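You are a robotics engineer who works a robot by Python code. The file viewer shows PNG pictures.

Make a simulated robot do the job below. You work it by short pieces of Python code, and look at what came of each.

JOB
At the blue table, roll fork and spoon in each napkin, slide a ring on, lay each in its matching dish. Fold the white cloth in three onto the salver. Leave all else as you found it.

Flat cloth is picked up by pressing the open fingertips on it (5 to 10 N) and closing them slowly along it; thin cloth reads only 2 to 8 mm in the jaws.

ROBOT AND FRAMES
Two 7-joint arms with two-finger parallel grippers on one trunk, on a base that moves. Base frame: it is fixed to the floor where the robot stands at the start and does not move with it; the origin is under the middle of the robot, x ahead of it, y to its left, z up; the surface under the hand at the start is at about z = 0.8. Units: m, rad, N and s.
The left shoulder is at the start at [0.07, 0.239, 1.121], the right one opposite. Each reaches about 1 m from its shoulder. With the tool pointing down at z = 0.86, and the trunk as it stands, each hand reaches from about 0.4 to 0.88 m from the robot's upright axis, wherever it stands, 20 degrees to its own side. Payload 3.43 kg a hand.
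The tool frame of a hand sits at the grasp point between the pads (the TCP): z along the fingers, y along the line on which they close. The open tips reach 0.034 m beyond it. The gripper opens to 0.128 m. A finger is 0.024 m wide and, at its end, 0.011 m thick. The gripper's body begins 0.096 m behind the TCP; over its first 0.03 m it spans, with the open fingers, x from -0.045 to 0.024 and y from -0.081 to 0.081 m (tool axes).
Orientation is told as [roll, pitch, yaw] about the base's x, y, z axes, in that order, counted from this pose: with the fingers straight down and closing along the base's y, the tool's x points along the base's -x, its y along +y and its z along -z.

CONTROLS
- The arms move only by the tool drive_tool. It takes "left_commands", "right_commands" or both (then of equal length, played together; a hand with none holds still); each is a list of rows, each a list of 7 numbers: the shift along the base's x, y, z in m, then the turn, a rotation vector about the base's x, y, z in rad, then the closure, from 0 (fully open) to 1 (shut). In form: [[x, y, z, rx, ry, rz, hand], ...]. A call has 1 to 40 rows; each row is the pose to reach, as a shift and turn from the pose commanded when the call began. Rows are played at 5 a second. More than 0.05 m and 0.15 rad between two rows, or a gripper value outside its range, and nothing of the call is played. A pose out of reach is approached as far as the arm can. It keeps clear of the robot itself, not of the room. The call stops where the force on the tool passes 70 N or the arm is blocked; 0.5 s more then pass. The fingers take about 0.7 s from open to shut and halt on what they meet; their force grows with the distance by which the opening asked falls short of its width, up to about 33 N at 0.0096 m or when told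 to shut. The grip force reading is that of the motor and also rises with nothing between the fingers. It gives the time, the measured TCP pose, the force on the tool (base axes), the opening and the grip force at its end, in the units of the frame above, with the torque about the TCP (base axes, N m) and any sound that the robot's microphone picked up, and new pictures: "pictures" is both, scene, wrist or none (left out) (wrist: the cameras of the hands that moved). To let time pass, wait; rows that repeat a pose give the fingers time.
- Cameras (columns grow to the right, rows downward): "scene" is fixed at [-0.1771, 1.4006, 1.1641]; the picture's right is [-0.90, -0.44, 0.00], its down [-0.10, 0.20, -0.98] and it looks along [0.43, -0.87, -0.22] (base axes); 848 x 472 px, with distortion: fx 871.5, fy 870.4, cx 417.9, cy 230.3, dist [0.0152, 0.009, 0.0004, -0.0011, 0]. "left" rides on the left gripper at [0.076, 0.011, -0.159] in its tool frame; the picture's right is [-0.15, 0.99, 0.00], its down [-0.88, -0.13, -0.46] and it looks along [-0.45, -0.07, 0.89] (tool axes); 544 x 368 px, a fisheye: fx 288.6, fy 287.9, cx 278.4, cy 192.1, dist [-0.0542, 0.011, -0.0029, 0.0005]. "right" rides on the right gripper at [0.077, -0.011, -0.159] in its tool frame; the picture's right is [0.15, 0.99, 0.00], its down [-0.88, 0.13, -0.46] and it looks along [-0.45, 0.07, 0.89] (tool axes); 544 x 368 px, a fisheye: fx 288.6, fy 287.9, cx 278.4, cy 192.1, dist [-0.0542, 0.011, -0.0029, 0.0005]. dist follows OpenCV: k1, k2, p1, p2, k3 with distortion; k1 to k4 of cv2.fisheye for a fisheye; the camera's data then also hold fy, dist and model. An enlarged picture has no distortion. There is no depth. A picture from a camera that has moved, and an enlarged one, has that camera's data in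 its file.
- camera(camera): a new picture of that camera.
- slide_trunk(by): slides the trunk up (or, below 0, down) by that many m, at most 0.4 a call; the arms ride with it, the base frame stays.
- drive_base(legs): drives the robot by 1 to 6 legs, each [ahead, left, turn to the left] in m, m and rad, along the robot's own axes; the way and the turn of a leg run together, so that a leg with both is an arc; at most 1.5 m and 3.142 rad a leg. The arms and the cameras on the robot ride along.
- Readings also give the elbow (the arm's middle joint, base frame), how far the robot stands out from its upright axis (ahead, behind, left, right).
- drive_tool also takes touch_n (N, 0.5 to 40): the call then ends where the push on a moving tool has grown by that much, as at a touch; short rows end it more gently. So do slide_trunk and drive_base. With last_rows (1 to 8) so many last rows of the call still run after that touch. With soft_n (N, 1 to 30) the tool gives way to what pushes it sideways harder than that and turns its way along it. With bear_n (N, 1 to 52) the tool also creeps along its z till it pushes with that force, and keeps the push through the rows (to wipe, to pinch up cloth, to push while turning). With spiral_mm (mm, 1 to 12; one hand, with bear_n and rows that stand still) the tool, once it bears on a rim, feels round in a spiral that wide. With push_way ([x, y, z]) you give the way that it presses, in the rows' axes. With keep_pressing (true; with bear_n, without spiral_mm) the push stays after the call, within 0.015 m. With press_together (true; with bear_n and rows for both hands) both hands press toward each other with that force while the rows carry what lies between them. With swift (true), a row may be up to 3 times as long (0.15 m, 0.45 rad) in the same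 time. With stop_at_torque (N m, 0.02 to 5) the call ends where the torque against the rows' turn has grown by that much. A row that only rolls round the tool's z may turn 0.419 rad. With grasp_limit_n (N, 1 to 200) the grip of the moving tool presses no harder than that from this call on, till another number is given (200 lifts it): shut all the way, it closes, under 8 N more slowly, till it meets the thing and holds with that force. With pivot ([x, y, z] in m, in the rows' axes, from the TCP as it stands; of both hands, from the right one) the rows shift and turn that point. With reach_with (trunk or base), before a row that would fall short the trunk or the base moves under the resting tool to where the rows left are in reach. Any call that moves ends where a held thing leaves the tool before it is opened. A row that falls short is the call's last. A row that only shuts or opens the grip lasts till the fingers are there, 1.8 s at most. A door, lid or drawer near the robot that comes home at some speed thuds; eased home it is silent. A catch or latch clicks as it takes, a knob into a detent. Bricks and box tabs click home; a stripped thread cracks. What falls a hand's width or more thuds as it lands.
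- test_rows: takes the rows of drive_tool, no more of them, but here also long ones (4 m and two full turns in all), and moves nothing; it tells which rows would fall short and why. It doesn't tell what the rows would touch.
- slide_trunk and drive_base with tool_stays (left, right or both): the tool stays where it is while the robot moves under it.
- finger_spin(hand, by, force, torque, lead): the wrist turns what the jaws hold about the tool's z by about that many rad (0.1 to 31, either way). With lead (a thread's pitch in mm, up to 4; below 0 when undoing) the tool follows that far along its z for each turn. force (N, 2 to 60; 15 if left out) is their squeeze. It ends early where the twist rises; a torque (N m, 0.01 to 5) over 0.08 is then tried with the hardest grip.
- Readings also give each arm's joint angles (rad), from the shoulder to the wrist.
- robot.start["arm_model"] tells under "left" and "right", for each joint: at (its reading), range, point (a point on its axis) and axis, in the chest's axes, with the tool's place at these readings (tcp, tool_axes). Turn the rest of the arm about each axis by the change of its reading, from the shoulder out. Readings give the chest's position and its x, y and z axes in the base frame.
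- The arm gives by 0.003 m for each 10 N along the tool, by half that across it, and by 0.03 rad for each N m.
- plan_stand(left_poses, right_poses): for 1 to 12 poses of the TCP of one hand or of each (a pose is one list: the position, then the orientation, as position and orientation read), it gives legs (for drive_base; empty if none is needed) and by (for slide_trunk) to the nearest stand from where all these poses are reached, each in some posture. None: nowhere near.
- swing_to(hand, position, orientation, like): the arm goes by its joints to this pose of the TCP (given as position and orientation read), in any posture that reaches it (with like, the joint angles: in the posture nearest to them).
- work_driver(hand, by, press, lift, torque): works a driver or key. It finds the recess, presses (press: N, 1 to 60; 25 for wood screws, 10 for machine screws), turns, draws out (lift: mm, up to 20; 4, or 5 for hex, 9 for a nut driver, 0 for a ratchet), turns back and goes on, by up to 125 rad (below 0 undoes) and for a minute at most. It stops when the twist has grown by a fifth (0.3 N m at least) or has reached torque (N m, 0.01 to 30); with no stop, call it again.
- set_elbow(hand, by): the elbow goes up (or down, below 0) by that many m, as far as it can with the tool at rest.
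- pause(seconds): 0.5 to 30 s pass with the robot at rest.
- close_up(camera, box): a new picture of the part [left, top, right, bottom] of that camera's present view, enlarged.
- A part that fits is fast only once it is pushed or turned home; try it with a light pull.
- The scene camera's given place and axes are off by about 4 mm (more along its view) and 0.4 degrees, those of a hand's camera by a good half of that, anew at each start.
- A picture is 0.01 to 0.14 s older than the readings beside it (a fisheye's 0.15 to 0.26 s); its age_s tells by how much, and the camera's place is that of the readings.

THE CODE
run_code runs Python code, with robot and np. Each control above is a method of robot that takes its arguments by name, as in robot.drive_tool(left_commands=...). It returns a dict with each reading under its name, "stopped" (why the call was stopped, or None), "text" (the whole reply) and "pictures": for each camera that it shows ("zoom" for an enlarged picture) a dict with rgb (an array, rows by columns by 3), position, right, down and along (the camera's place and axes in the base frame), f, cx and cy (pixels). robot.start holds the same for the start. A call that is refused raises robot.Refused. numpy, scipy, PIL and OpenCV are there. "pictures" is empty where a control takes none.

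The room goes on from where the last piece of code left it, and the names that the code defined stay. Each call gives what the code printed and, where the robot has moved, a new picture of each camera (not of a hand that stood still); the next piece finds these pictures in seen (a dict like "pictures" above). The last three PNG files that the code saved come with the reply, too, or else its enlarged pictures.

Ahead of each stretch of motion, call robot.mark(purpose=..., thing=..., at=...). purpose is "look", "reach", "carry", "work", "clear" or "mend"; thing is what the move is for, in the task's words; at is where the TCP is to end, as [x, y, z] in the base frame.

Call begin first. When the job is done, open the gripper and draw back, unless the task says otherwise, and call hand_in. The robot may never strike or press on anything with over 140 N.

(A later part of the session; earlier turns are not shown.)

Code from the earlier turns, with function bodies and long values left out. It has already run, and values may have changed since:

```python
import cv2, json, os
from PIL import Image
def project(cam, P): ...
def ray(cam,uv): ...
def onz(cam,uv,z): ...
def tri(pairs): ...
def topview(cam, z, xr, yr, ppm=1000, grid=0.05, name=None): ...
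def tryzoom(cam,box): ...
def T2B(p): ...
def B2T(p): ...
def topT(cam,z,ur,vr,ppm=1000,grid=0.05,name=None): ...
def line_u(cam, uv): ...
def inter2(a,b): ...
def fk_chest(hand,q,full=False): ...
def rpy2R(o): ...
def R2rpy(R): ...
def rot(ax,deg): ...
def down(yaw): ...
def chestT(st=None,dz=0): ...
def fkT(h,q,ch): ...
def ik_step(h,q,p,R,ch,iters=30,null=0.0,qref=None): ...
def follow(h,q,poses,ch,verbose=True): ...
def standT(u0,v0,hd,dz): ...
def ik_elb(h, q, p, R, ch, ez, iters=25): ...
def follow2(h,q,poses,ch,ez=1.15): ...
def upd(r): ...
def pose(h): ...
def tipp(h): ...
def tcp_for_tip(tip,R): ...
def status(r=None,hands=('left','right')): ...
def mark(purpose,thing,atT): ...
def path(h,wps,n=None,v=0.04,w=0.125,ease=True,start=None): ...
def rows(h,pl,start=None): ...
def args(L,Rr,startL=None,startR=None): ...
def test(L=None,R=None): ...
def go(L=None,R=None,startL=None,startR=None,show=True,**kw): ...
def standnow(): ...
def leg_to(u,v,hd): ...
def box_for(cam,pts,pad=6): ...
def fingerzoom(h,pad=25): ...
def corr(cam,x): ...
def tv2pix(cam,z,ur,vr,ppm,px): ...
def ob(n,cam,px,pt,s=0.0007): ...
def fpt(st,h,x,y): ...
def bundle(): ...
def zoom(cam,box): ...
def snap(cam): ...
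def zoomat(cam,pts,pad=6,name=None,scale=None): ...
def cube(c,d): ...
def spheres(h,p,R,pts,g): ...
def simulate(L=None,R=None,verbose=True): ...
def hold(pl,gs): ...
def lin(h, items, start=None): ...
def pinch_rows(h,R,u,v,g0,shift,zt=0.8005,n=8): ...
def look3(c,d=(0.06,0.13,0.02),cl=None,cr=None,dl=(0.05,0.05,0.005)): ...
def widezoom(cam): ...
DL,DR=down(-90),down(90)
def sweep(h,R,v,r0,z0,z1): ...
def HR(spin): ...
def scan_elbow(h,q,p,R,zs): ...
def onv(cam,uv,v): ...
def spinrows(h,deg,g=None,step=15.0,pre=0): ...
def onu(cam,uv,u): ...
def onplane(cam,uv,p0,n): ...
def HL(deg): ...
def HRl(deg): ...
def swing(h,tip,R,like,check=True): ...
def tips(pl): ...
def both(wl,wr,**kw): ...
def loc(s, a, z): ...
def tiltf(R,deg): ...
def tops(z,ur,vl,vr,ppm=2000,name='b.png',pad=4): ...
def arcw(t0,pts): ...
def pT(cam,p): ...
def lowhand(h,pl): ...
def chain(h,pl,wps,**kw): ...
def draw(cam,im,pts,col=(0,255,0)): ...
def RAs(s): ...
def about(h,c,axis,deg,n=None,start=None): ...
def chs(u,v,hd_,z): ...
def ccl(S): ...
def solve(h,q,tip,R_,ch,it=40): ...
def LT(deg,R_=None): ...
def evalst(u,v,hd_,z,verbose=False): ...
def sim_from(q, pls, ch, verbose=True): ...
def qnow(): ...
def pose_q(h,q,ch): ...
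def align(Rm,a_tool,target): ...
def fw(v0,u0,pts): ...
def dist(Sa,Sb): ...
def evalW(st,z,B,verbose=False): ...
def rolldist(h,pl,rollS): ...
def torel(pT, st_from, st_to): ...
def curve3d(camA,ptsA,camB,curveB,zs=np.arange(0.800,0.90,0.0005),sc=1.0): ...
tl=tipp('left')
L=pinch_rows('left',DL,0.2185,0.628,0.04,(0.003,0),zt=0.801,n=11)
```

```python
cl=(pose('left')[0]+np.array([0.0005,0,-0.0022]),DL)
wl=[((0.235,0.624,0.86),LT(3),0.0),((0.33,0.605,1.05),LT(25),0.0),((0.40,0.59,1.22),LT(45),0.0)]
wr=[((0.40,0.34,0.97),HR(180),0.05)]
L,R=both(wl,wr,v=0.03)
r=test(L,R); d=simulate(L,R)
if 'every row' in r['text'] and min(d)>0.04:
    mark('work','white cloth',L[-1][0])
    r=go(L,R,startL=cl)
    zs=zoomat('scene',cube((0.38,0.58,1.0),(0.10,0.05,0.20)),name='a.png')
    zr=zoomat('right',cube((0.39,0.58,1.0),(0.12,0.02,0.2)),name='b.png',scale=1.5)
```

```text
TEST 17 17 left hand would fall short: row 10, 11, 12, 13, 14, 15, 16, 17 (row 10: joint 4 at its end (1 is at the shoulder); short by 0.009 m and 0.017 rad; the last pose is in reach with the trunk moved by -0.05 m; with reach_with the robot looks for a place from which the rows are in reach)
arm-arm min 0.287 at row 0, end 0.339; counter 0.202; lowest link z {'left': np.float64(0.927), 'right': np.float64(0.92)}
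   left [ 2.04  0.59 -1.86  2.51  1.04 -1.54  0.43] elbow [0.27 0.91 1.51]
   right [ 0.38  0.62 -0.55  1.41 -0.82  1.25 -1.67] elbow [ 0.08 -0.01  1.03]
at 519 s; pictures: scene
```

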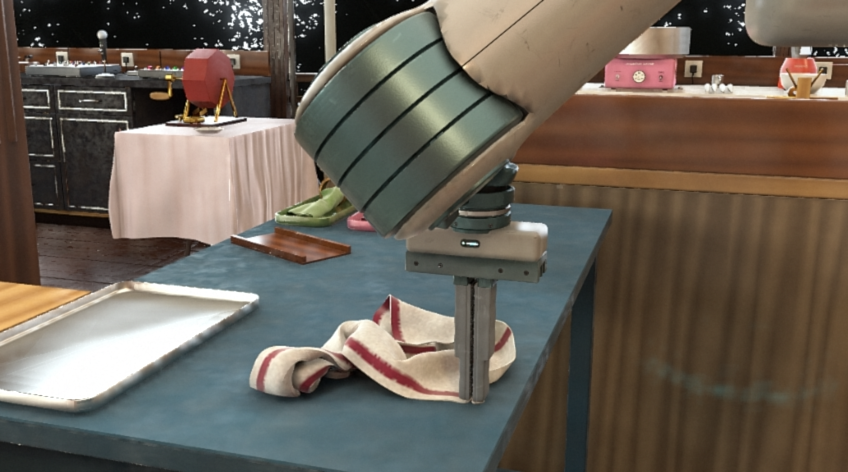

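```python
wl=[((0.24,0.622,0.86),LT(2),0.0),((0.36,0.595,1.04),LT(18),0.0),((0.45,0.57,1.22),LT(38),0.0)]
wr=[((0.43,0.33,0.97),HR(180),0.05)]
L,R=both(wl,wr,v=0.03)
r=test(L,R); d=simulate(L,R)
if 'every row' in r['text'] and min(d)>0.04:
    mark('work','white cloth',L[-1][0])
    r=go(L,R,startL=cl)
    zs=zoomat('scene',cube((0.42,0.57,1.0),(0.10,0.05,0.20)),name='a.png')
    zr=zoomat('right',cube((0.43,0.57,1.0),(0.12,0.02,0.2)),name='b.png',scale=1.5)
```

```text
TEST 18 18 every row is in reach
arm-arm min 0.286 at row 11, end 0.333; counter 0.206; lowest link z {'left': np.float64(0.927), 'right': np.float64(0.92)}
   left [ 1.77  0.59 -1.53  2.28  1.13 -1.66  0.11] elbow [0.3  0.91 1.42]
   right [ 0.45  0.59 -0.56  1.29 -0.82  1.31 -1.68] elbow [ 0.1  -0.    1.03]
t 523.2 stopped: None {}
  left tip [0.45   0.57   1.2193] z [ 0.619  0.001 -0.785] y [ 0.785 -0.005  0.619] w 0.0022 gf 20.2 F [ 0.88 -2.25 -0.9 ] M [0.352 0.06  0.23 ]
       q [1.688, 0.576, -1.429, 2.295, 1.11, -1.751, 0.084] elbow [0.305 0.905 1.397]
  right tip [0.4302 0.3294 0.9697] z [0.006 1.    0.002] y [ 1.    -0.006 -0.003] w 0.0507 gf 0.0 F [ 1.4  -0.81  1.8 ] M [-0.296 -0.017  0.35 ]
       q [0.501, 0.668, -0.721, 1.306, -0.679, 1.236, -1.761] elbow [ 0.109 -0.025  1.053]
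at 527 s; pictures: scene, right, left, a.png, b.png
```

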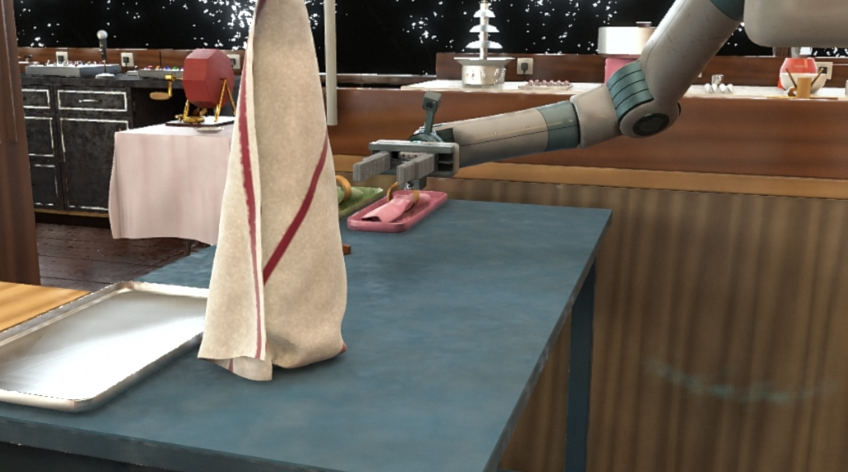

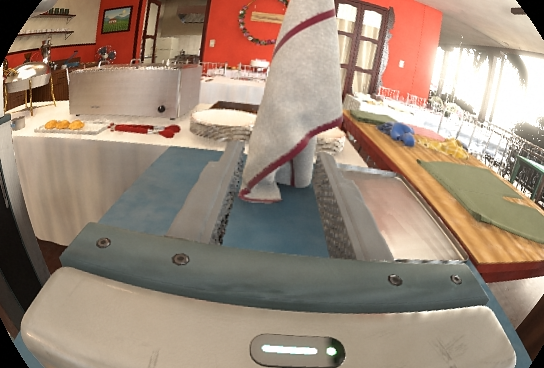

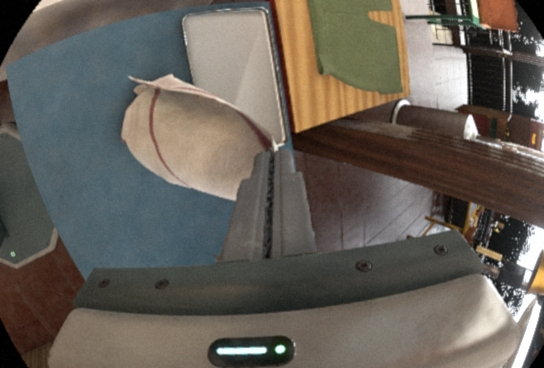

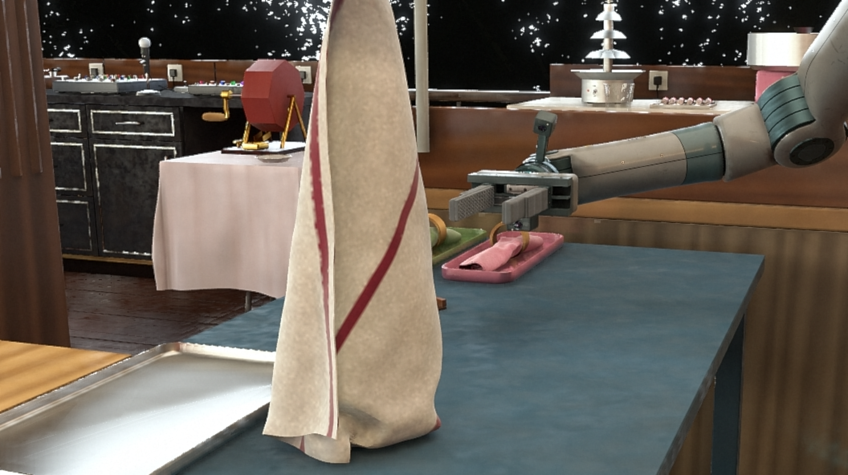

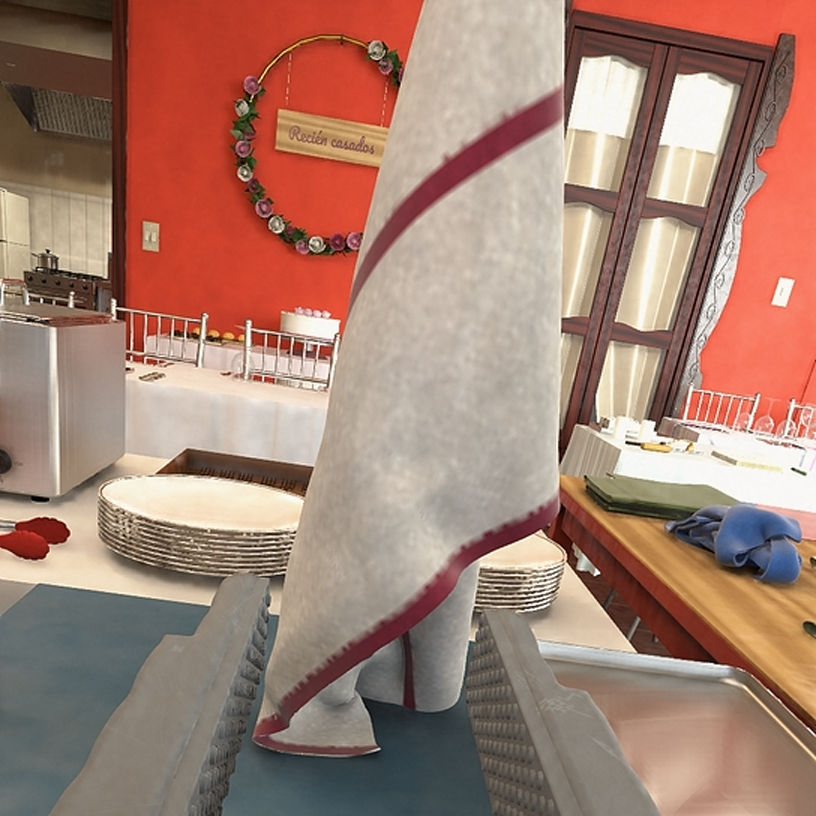

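```python
zrW=zr
pr=snap('right'); Image.fromarray(cv2.resize(pr['rgb'],None,fx=2,fy=2,interpolation=cv2.INTER_CUBIC)).save('a.png')
zc=zoom('right',[300,85,370,155]); Image.fromarray(zc['rgb']).save('b.png')
zl=zoom('left',[110,40,330,260]); Image.fromarray(cv2.resize(zl['rgb'],None,fx=1.5,fy=1.5,interpolation=cv2.INTER_CUBIC)).save('c.png')
for v_ in (0.50,0.53,0.56,0.59):
    a=onv(zrW,(558/1.5,525/1.5),v_)[0]; b=onv(zrW,(562/1.5,105/1.5),v_)[0]; print(v_,np.round(a,3),np.round(b,3),round(np.linalg.norm(a-b),3),round(np.linalg.norm(a-tipp('left')),3))
```

```text
0.5 [0.514 0.5   0.969] [0.479 0.5   1.115] 0.151 0.268
0.53 [0.522 0.53  0.963] [0.484 0.53  1.121] 0.163 0.269
0.56 [0.53  0.56  0.957] [0.489 0.56  1.127] 0.176 0.275
0.59 [0.538 0.59  0.951] [0.494 0.59  1.133] 0.188 0.284
at 527 s; pictures: a.png, b.png, c.png
```

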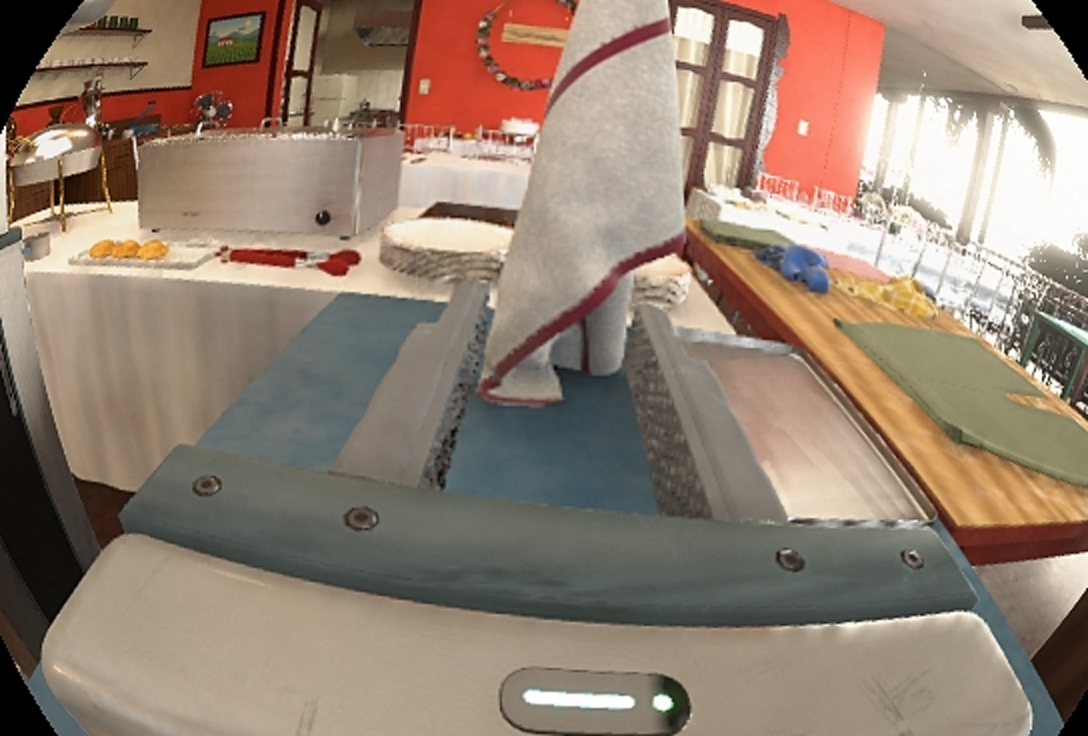

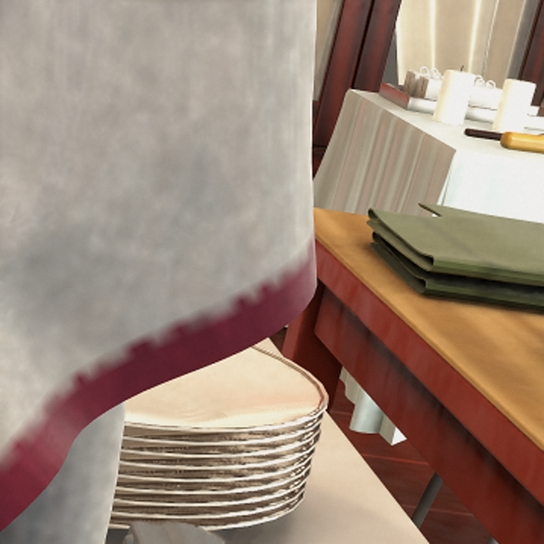

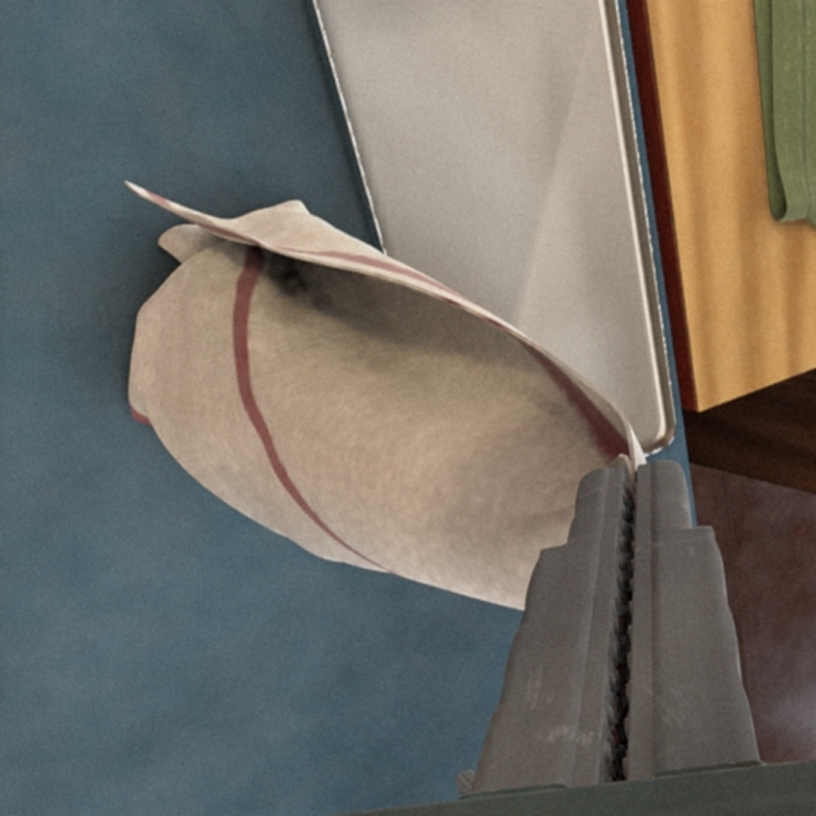

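```python
Rl_=pose('left')[1]
L=path('left',[((0.45,0.575,1.275),rot('z',-45)@Rl_,0.0),((0.45,0.58,1.30),rot('z',-120)@Rl_,0.0)],w=0.11)
r=test(L,None); d=simulate(L,None)
if 'every row' in r['text'] and min(d)>0.04:
    mark('work','white cloth',L[-1][0])
    r=go(L,None)
    r=upd(robot.pause(seconds=1.0))
    zs=zoomat('scene',cube((0.44,0.57,1.0),(0.10,0.05,0.20)),name='a.png')
    zr=zoomat('right',cube((0.44,0.55,1.03),(0.12,0.02,0.16)),name='b.png',scale=1.5)
    Image.fromarray(cv2.resize(snap('left')['rgb'],None,fx=1.6,fy=1.6,interpolation=cv2.INTER_CUBIC)).save('c.png')
```

```text
TEST 21 0 every row is in reach
arm-arm min 0.337 at row 0, end 0.355; counter 0.278; lowest link z {'left': np.float64(1.268), 'right': np.float64(0.919)}
   left [ 1.56  0.61 -1.09  1.42  2.14 -1.78 -2.64] elbow [0.3  0.92 1.36]
   right [ 0.51  0.66 -0.72  1.29 -0.68  1.24 -1.76] elbow [ 0.11 -0.03  1.05]
t 531.4 stopped: None {}
  left tip [0.4501 0.5803 1.2995] z [-0.31  -0.535 -0.786] y [-0.391 -0.682  0.619] w 0.0019 gf 19.3 F [-2.75  1.92  1.2 ] M [-0.02  -0.411  0.35 ]
       q [1.583, 0.62, -1.114, 1.438, 2.157, -1.759, -2.628] elbow [0.298 0.925 1.366]
at 533 s; pictures: scene, right, left, a.png, b.png, c.png
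```

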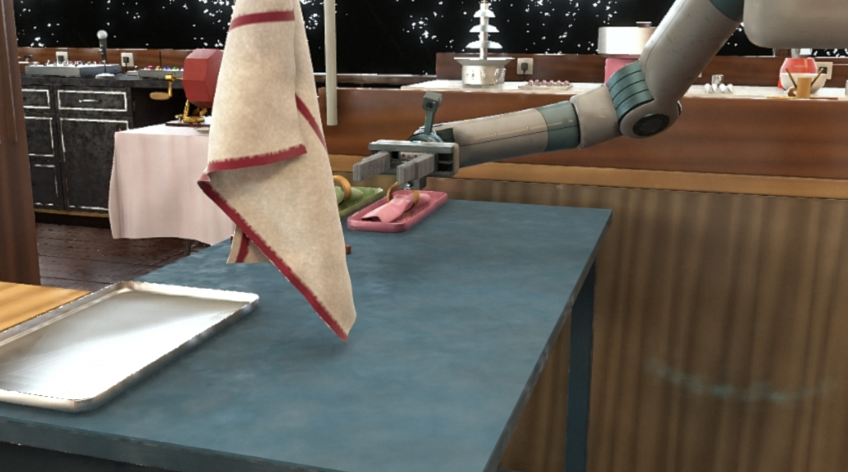

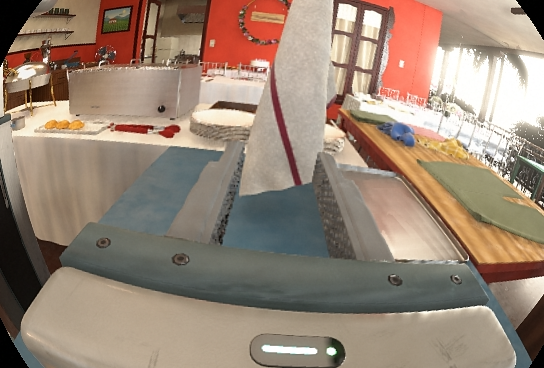

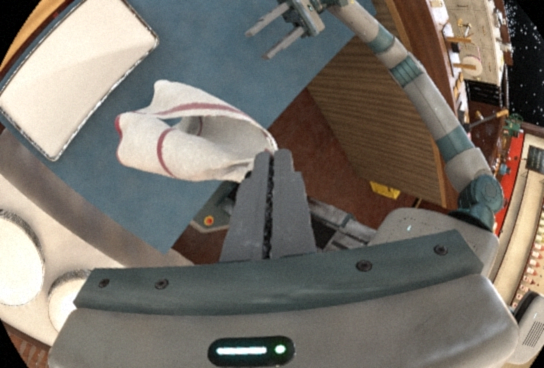

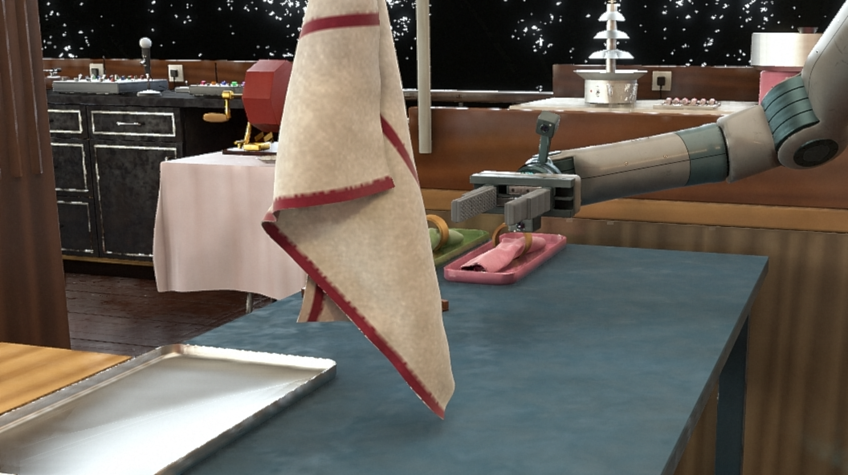

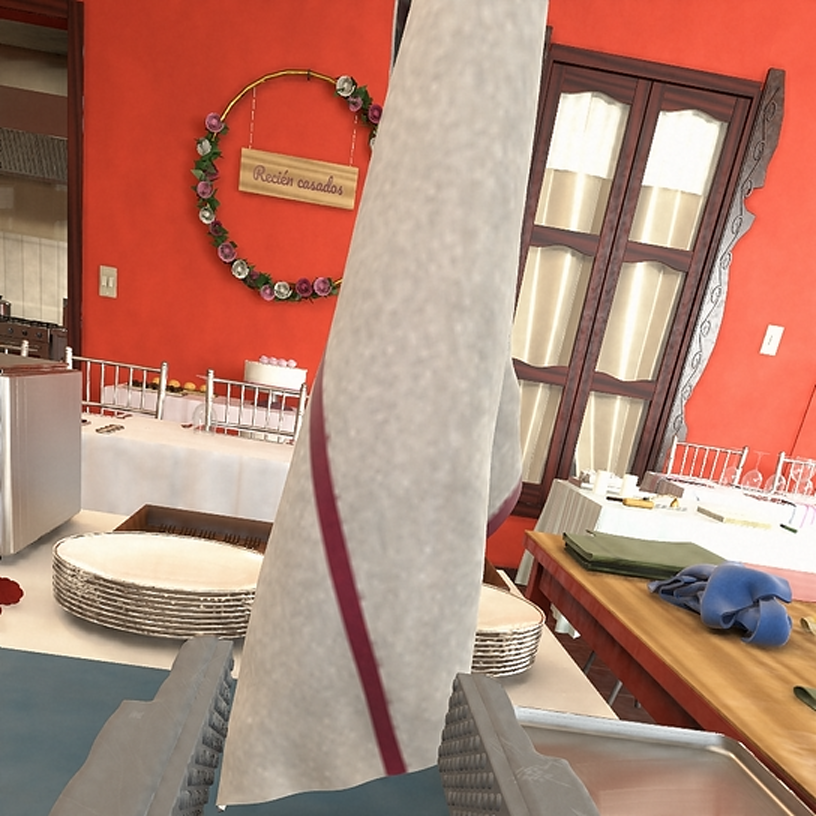

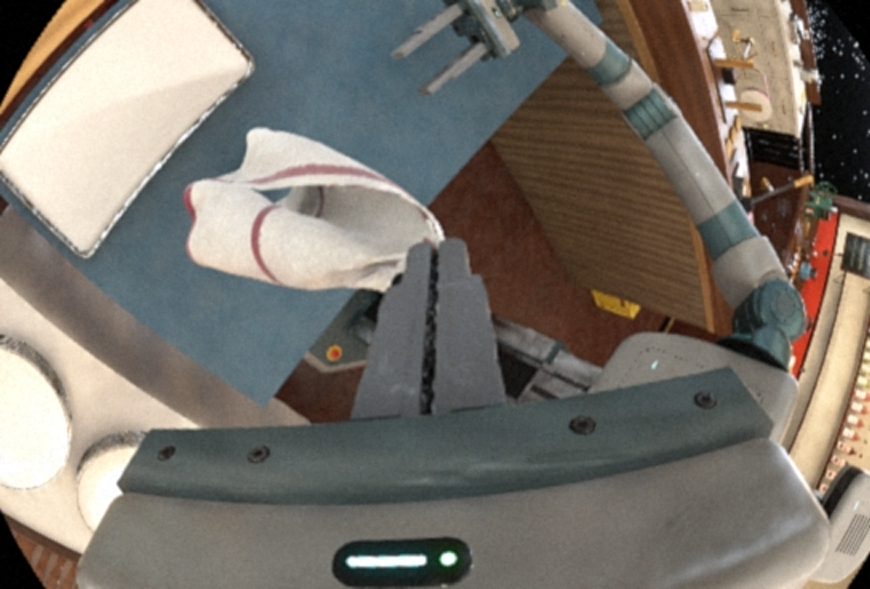

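```python
zs=zoom('scene',[180,0,400,200]); Image.fromarray(zs['rgb']).save('a.png')
zl=zoom('left',[105,60,285,240]); Image.fromarray(cv2.resize(zl['rgb'],None,fx=1.6,fy=1.6,interpolation=cv2.INTER_CUBIC)).save('b.png')
pr=snap('right'); Image.fromarray(cv2.resize(pr['rgb'],None,fx=1.6,fy=1.6,interpolation=cv2.INTER_CUBIC)).save('c.png')
print(B2T(zl['position']),B2T(zs['position']))
```

```text
[0.5711 0.6363 1.461 ] [0.0323 1.414  1.1595]
at 533 s; pictures: a.png, b.png, c.png
```

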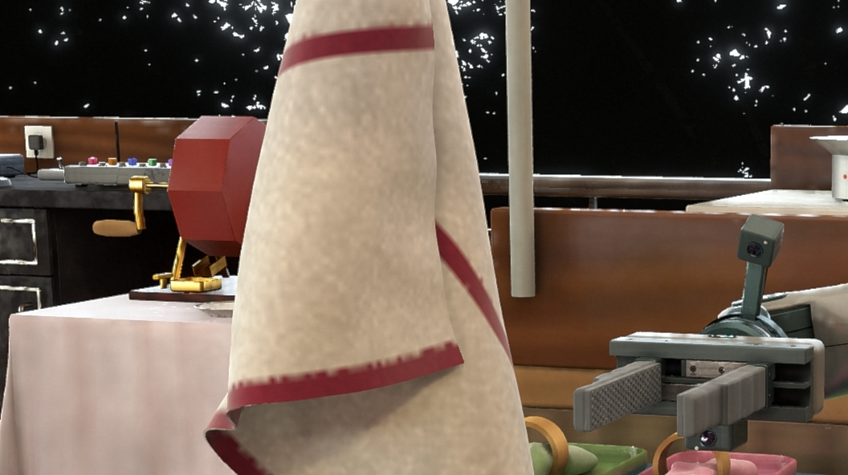

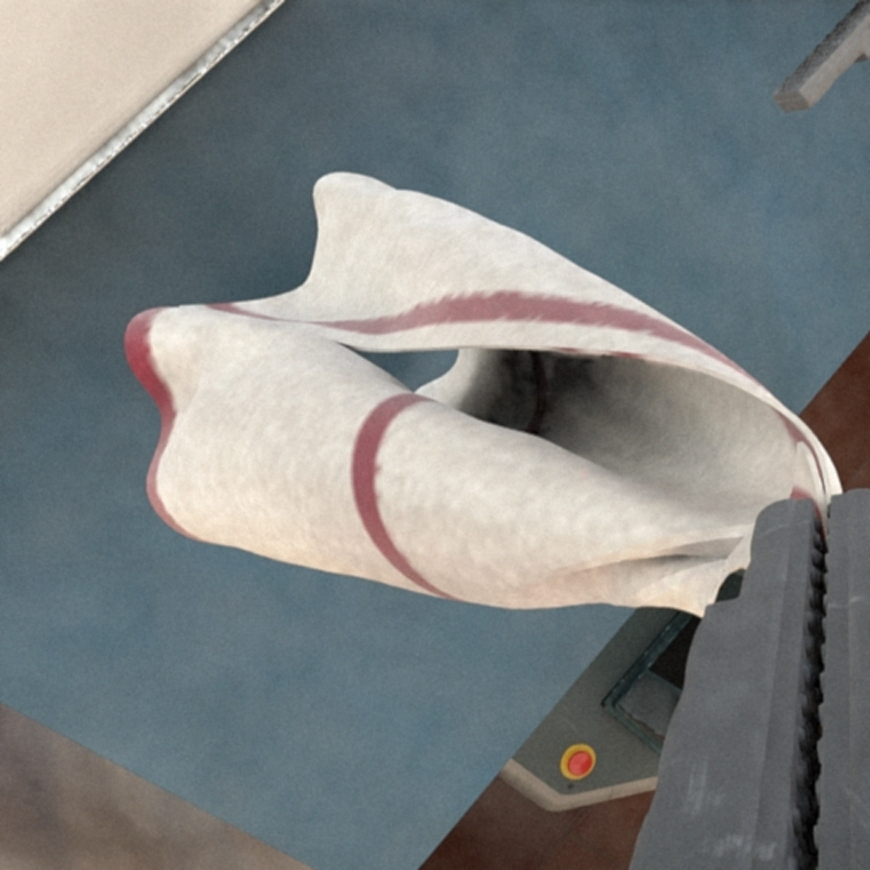

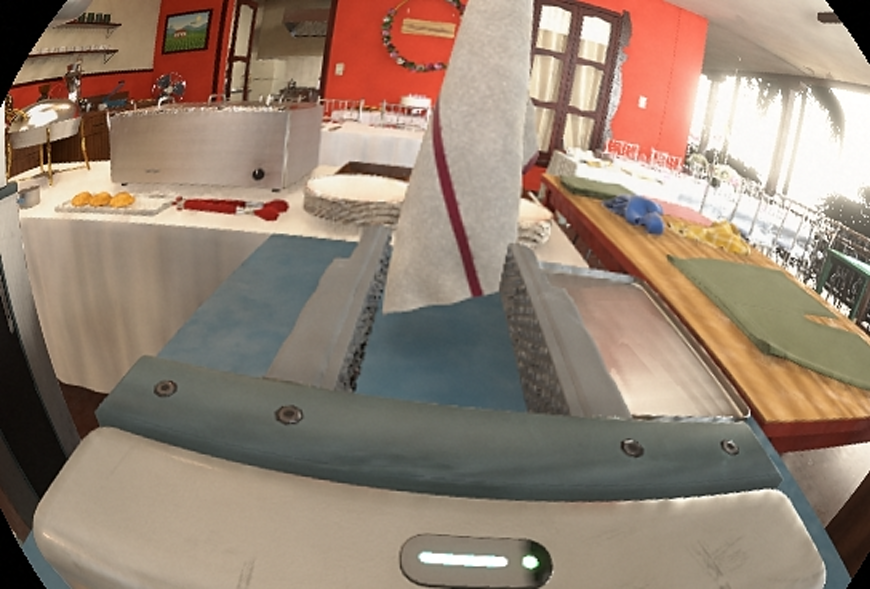

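```python
for v_ in (0.58,0.60,0.62,0.64): print(v_,np.round(onv(zs,(464,362),v_)[0],4),np.round(onv(zs,(433,38),v_)[0],4))
RC=rot('z',-35)@HR(180)
R=path('right',[((0.37,0.44,0.99),rot('z',-18)@HR(180),0.045),((0.335,0.525,1.005),RC,0.04)],v=0.03)
r=test(None,R); d=simulate(None,R)
if 'every row' in r['text'] and min(d)>0.04:
    mark('reach','white cloth',(0.39,0.575,1.01))
    r=go(None,R)
    zr=zoomat('right',cube((0.42,0.59,1.05),(0.06,0.04,0.09)),name='b.png',scale=1.5)
    zs=zoom('scene',[180,0,400,200]); Image.fromarray(zs['rgb']).save('a.png')
```

```text
0.58 [0.4183 0.58   1.0326] [0.4292 0.58   1.1719]
0.6 [0.409  0.6    1.0356] [0.4196 0.6    1.1716]
0.62 [0.3998 0.62   1.0387] [0.4101 0.62   1.1713]
0.64 [0.3905 0.64   1.0417] [0.4006 0.64   1.171 ]
TEST 0 10 every row is in reach
arm-arm min 0.304 at row 9, end 0.304; counter 0.264; lowest link z {'left': np.float64(1.286), 'right': np.float64(0.921)}
   left [ 1.59  0.62 -1.14  1.42  2.17 -1.75 -2.65] elbow [0.3  0.92 1.37]
   right [ 0.47  0.67 -1.35  2.13 -0.98 -0.39 -1.56] elbow [ 0.09 -0.02  1.03]
t 536.3 stopped: None {}
  right tip [0.3355 0.5254 1.0047] z [0.574 0.819 0.002] y [ 0.819 -0.574  0.003] w 0.0418 gf 0.1 F [0.58 0.52 1.8 ] M [-0.214  0.193  0.13 ]
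       q [0.435, 0.67, -1.311, 2.135, -0.969, -0.36, -1.597] elbow [ 0.076 -0.018  1.029]
at 536 s; pictures: scene, right, b.png, a.png
```

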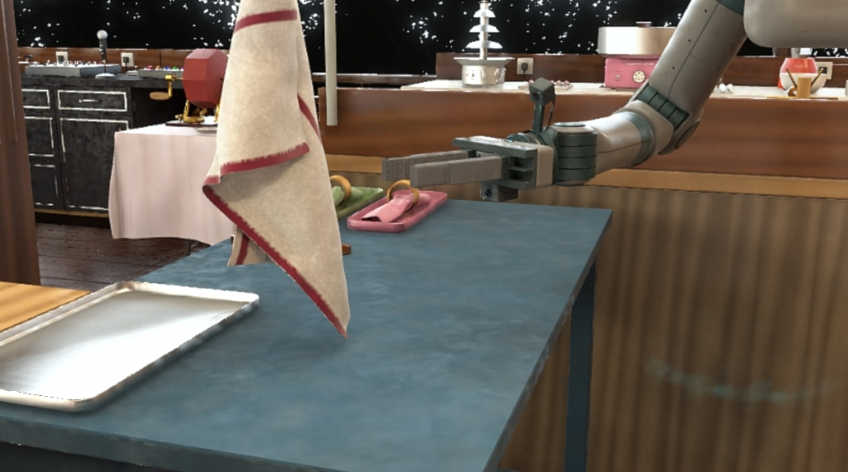

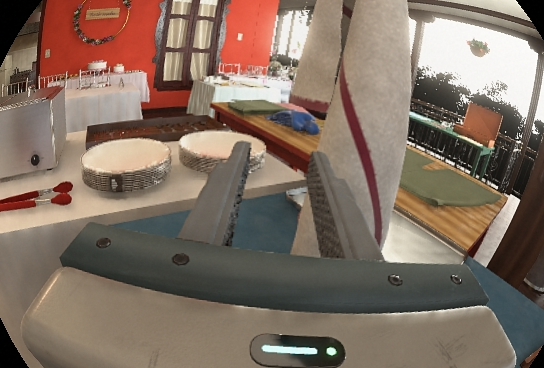

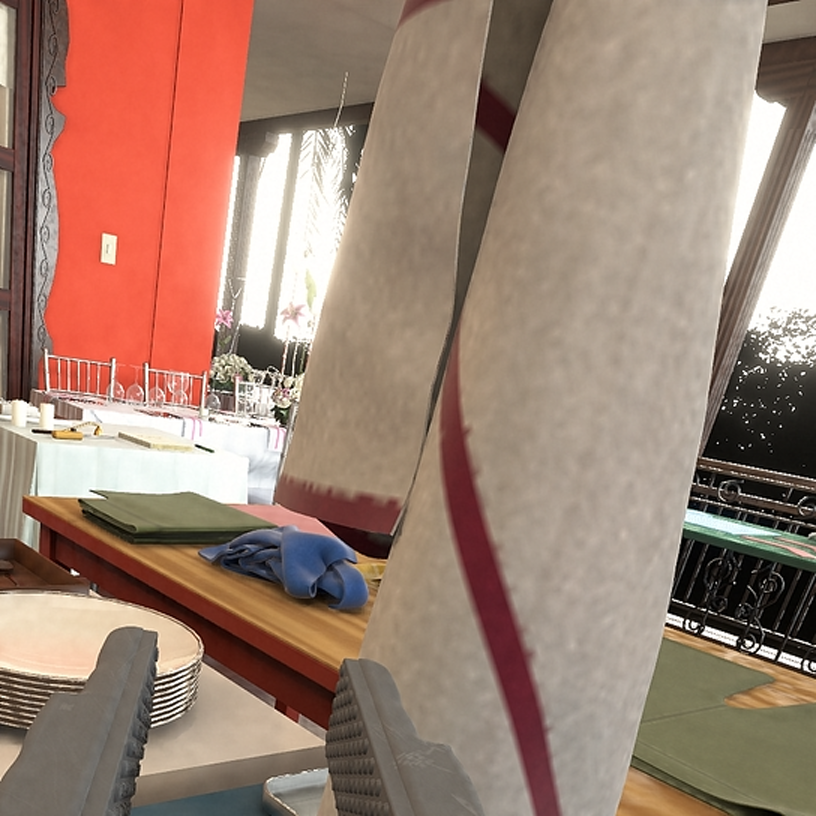

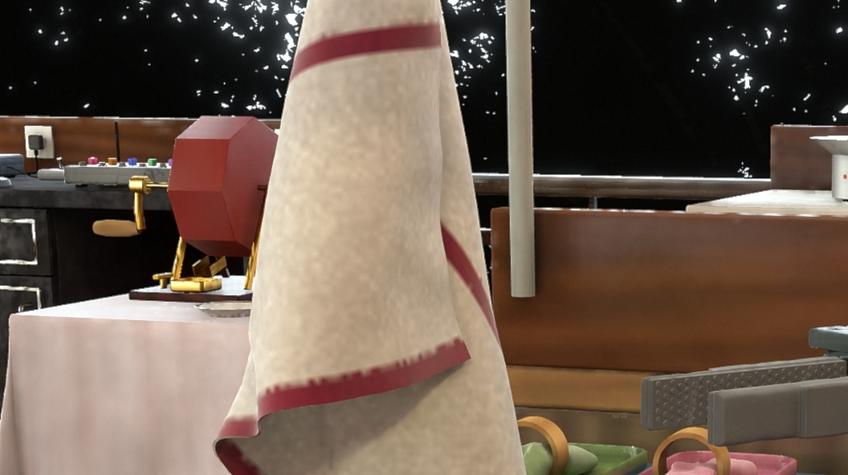

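```python
import inspect
status()
```

```text
t 536.3 stopped: None {}
  left tip [0.4503 0.581  1.2996] z [-0.309 -0.536 -0.786] y [-0.39  -0.682  0.619] w 0.0019 gf 19.1 F [-2.36  1.86  1.3 ] M [-0.01  -0.342  0.31 ]
       q [1.583, 0.618, -1.114, 1.435, 2.157, -1.758, -2.63] elbow [0.298 0.925 1.367]
  right tip [0.3355 0.5254 1.0047] z [0.574 0.819 0.002] y [ 0.819 -0.574  0.003] w 0.0418 gf 0.1 F [0.58 0.52 1.8 ] M [-0.214  0.193  0.13 ]
       q [0.435, 0.67, -1.311, 2.135, -0.969, -0.36, -1.597] elbow [ 0.076 -0.018  1.029]
at 536 s; pictures: none, as the robot has not moved
```

```python
from PIL import Image
S={c:robot.camera(camera=c)['pictures'][c] for c in ('scene','left','right')}
for c,n in (('scene','a.png'),('left','b.png'),('right','c.png')):
    im=Image.fromarray(S[c]['rgb']); im=im.resize((im.width*2,im.height*2),Image.LANCZOS) if c!='scene' else im.resize((int(im.width*1.5),int(im.height*1.5)),Image.LANCZOS); im.save(n)
```

```text
at 536 s; pictures: a.png, b.png, c.png
```

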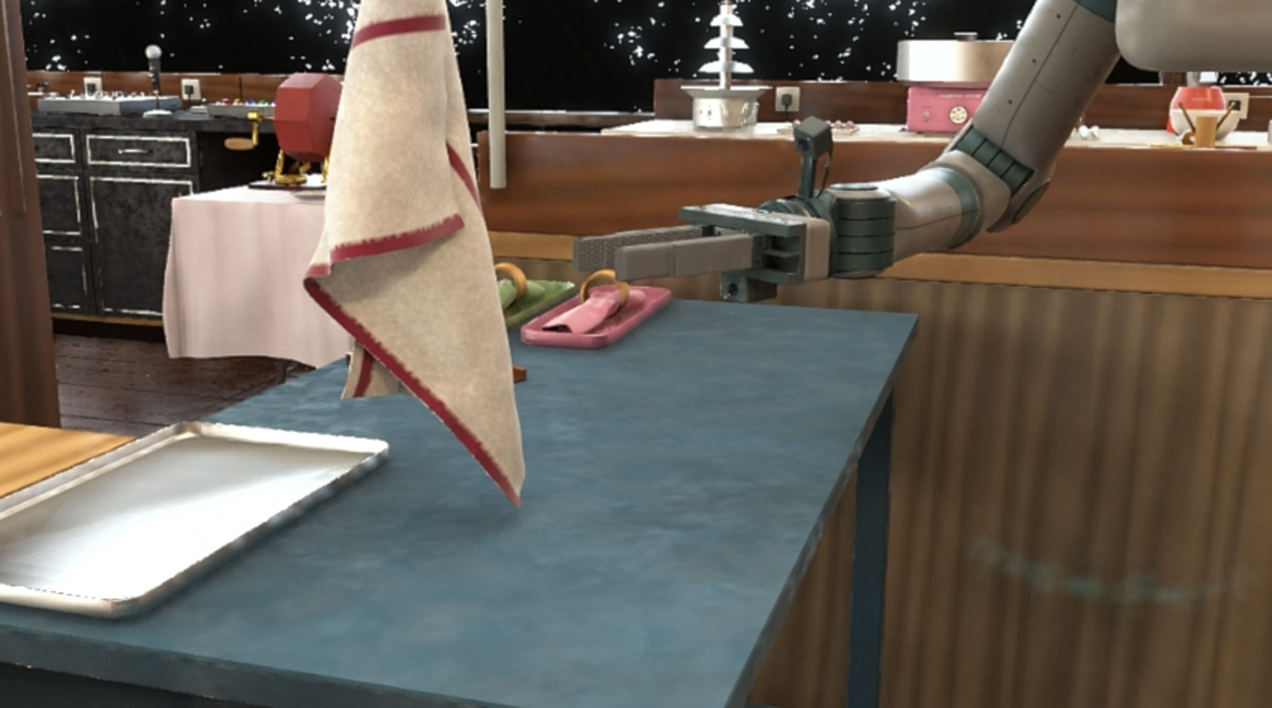

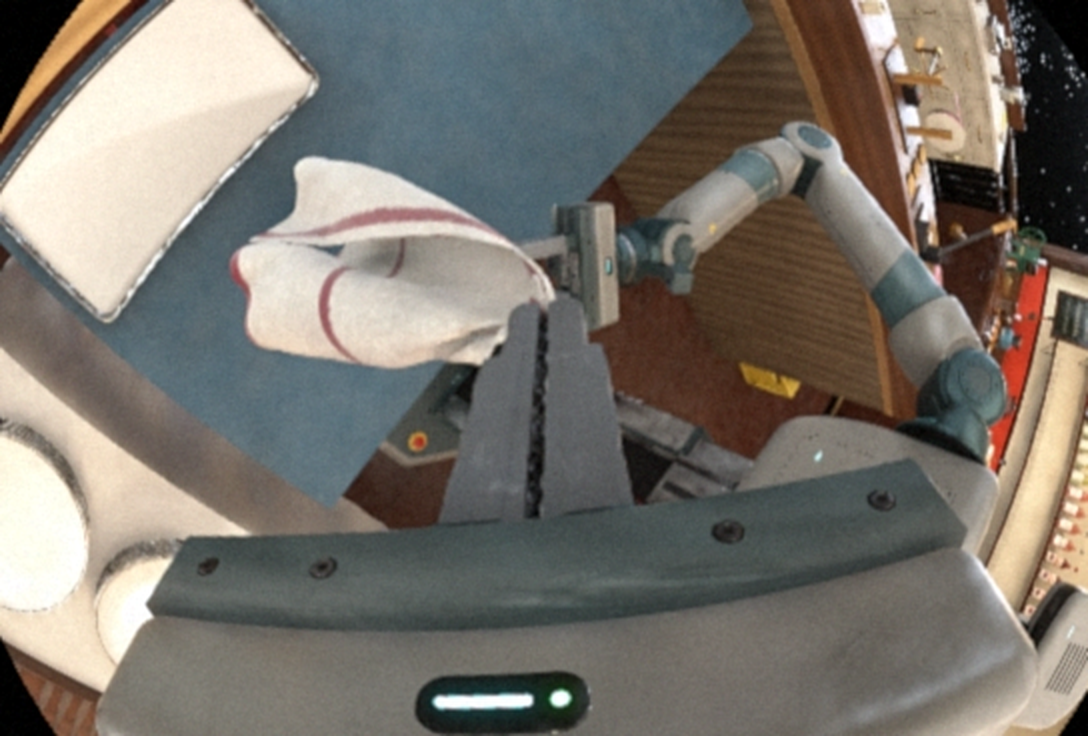

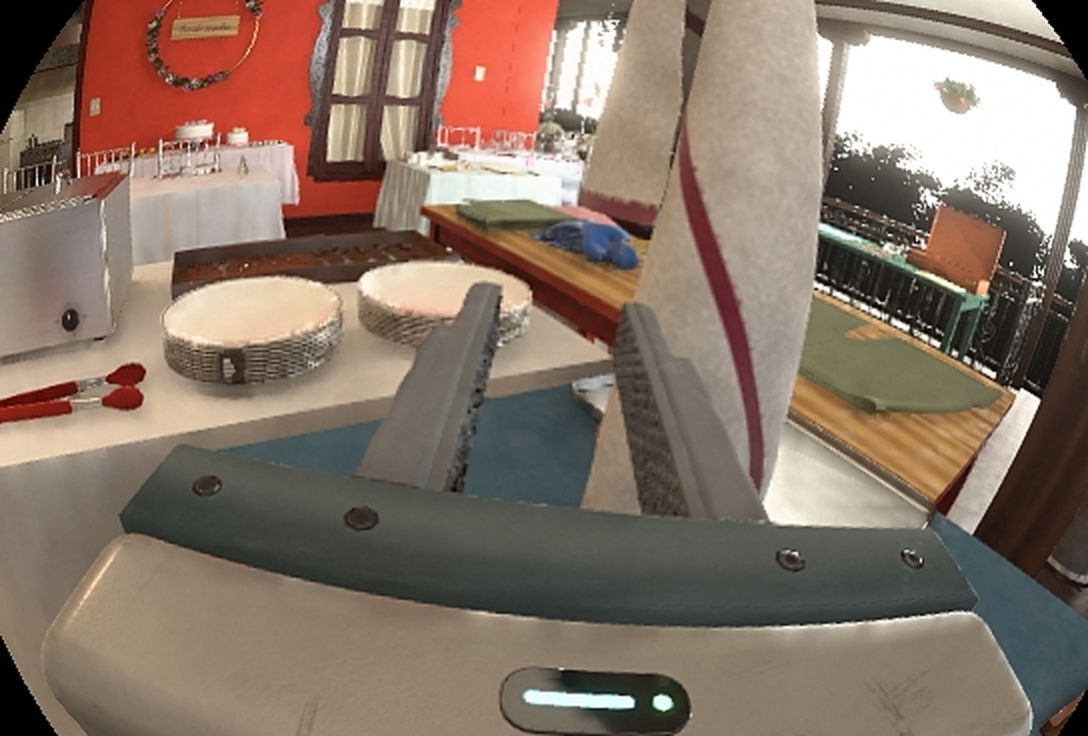

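```python
zs=zoom('scene',[190,40,370,230]); Image.fromarray(zs['rgb']).save('a.png'); print(zs['rgb'].shape)
zr=zoom('right',[270,0,430,150]); im=cv2.resize(zr['rgb'],None,fx=1.5,fy=1.5,interpolation=cv2.INTER_CUBIC); Image.fromarray(im).save('b.png'); print(zr['rgb'].shape)
zl=zoom('left',[100,60,300,200]); im=cv2.resize(zl['rgb'],None,fx=1.5,fy=1.5,interpolation=cv2.INTER_CUBIC); Image.fromarray(im).save('c.png'); print(zl['rgb'].shape)
```

```text
(475, 848, 3)
(544, 544, 3)
(544, 544, 3)
at 536 s; pictures: a.png, b.png, c.png
```

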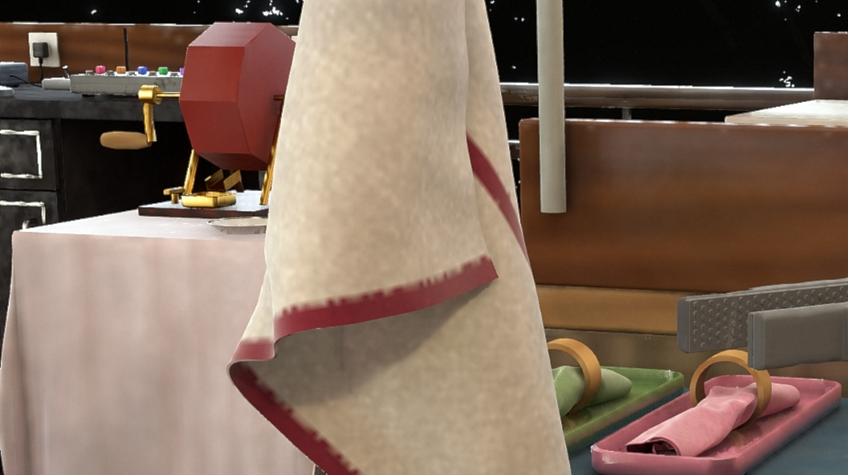

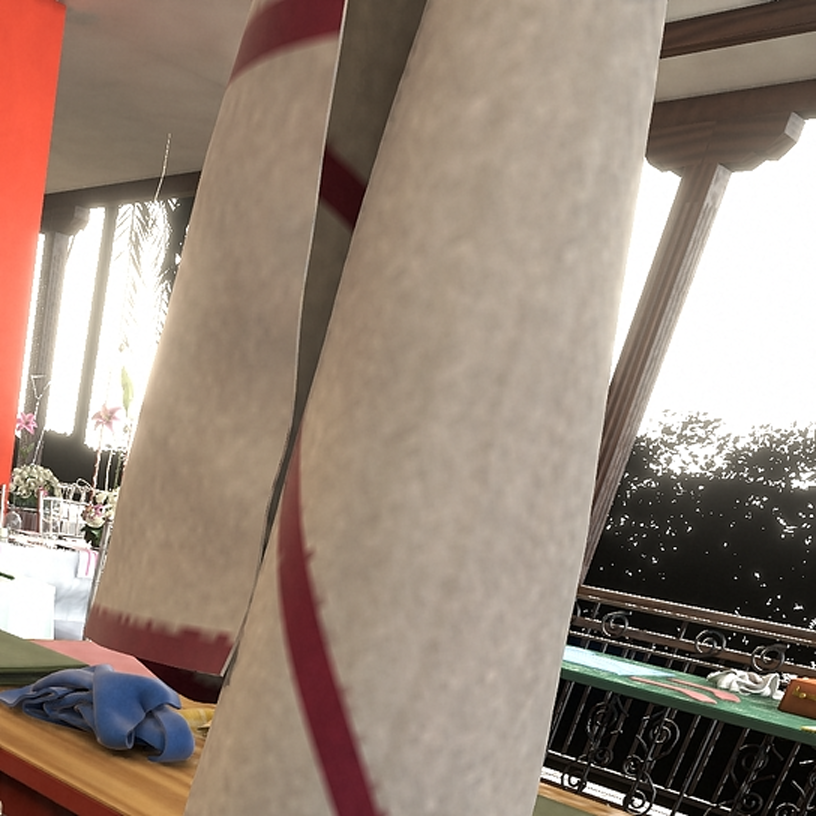

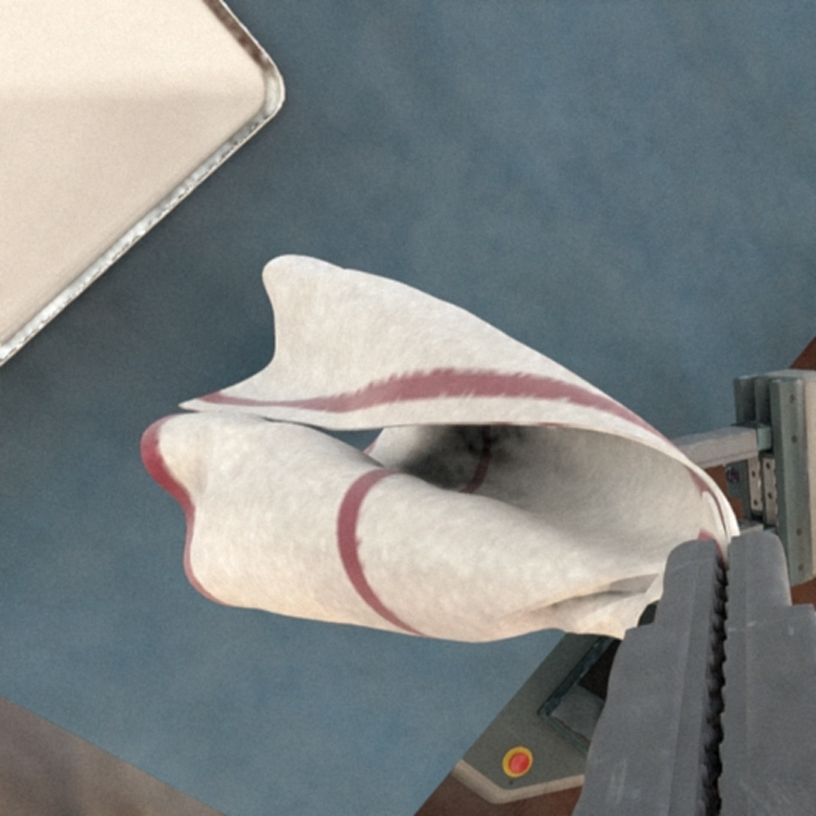

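```python
def P15(x,y): return ((x+0.5)/1.5-0.5,(y+0.5)/1.5-0.5)
p,res=tri([(zs,(497,277)),(zr,P15(220,675))]); C2=B2T(p); print('C2',C2.round(4),res)
p,res=tri([(zs,(489,256)),(zr,P15(234,638))]); print('stripe top on short edge',B2T(p).round(4),res)
# short edge
se_s=[(497,277),(489,256),(481,230),(473,200),(467,170),(467,130),(468,80),(468,30),(467,0)]
se_r=[(220,675),(234,638),(255,580),(275,500),(293,420),(300,330),(312,240),(325,150),(340,40),(345,0)]
print(curve3d(zr,se_r,zs,se_s,zs=np.arange(0.98,1.2,0.0005),sc=1.5))
eb_s=[(497,277),(460,296),(420,309),(380,318),(340,324),(300,330),(275,340),(272,358),(235,362),(228,372)]
eb_r=[(220,675),(190,669),(150,660),(110,648),(85,636)]
print(curve3d(zr,eb_r,zs,eb_s,zs=np.arange(0.97,1.1,0.0002),sc=1.5))
# mid stripe on flute
ms_s=[(468,140),(485,170),(500,200),(515,230),(527,262)]
ms_r=[(297,440),(291,500),(293,560),(302,630),(320,700),(350,790)]
print(curve3d(zr,ms_r,zs,ms_s,zs=np.arange(0.97,1.2,0.0002),sc=1.5))
print('cams',B2T(zs['position']),B2T(zr['position']),B2T(zl['position']))
for nm,px in (('flute sil L z~1.03',(228,675)),('flute sil R',(555,675))):
    print(nm,B2T(ray(zr,P15(*px))[0]))
for px in ((538,277),(520,200),(505,120)): print(B2T(ray(zs,px)[0]))
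```

```text
C2 [0.419  0.5722 1.0324] [0.0009005083540127729, 0.0009005083540126386]
stripe top on short edge [0.4221 0.5732 1.0417] [0.0005605429313187315, 0.000560542931318445]
[[ 0.4189  0.5724  1.0315  4.2958]
 [ 0.4225  0.5738  1.041   2.3248]
 [ 0.4251  0.5734  1.056   2.4116]
 [ 0.4163  0.5646  1.0755 39.445 ]
 [ 0.4326  0.58    1.094  10.7827]
 [ 0.4256  0.5777  1.1125  4.9304]
 [ 0.4251  0.5798  1.1305  2.6187]
 [ 0.4246  0.5815  1.1475  1.583 ]
 [ 0.4193  0.5789  1.165  45.036 ]
 [ 0.4177  0.5784  1.171  60.598 ]]
[[0.4246 0.5779 1.0302 0.4975]
 [0.4796 0.6466 1.016  0.1807]
 [0.4343 0.6183 1.025  0.2136]
 [0.4664 0.6772 1.0162 0.312 ]
 [0.4611 0.6865 1.0184 0.8397]]
[[ 0.4277  0.5726  1.0894  4.4825]
 [ 0.427   0.5692  1.076   5.9403]
 [ 0.4216  0.5591  1.063   1.0224]
 [ 0.4197  0.5491  1.0482  0.2511]
 [ 0.4199  0.5383  1.0338  3.8751]
 [ 0.4213  0.5233  1.0158 41.5297]]
cams [0.0323 1.414  1.1595] [0.2151 0.3747 1.0781] [0.5711 0.637  1.4611]
flute sil L z~1.03 [ 0.7136  0.6819 -0.1605]
flute sil R [ 0.8788  0.4653 -0.1056]
[ 0.3968 -0.9079 -0.1352]
[ 0.4053 -0.9086 -0.1007]
[ 0.4119 -0.9089 -0.0651]
at 536 s; pictures: none, as the robot has not moved
```

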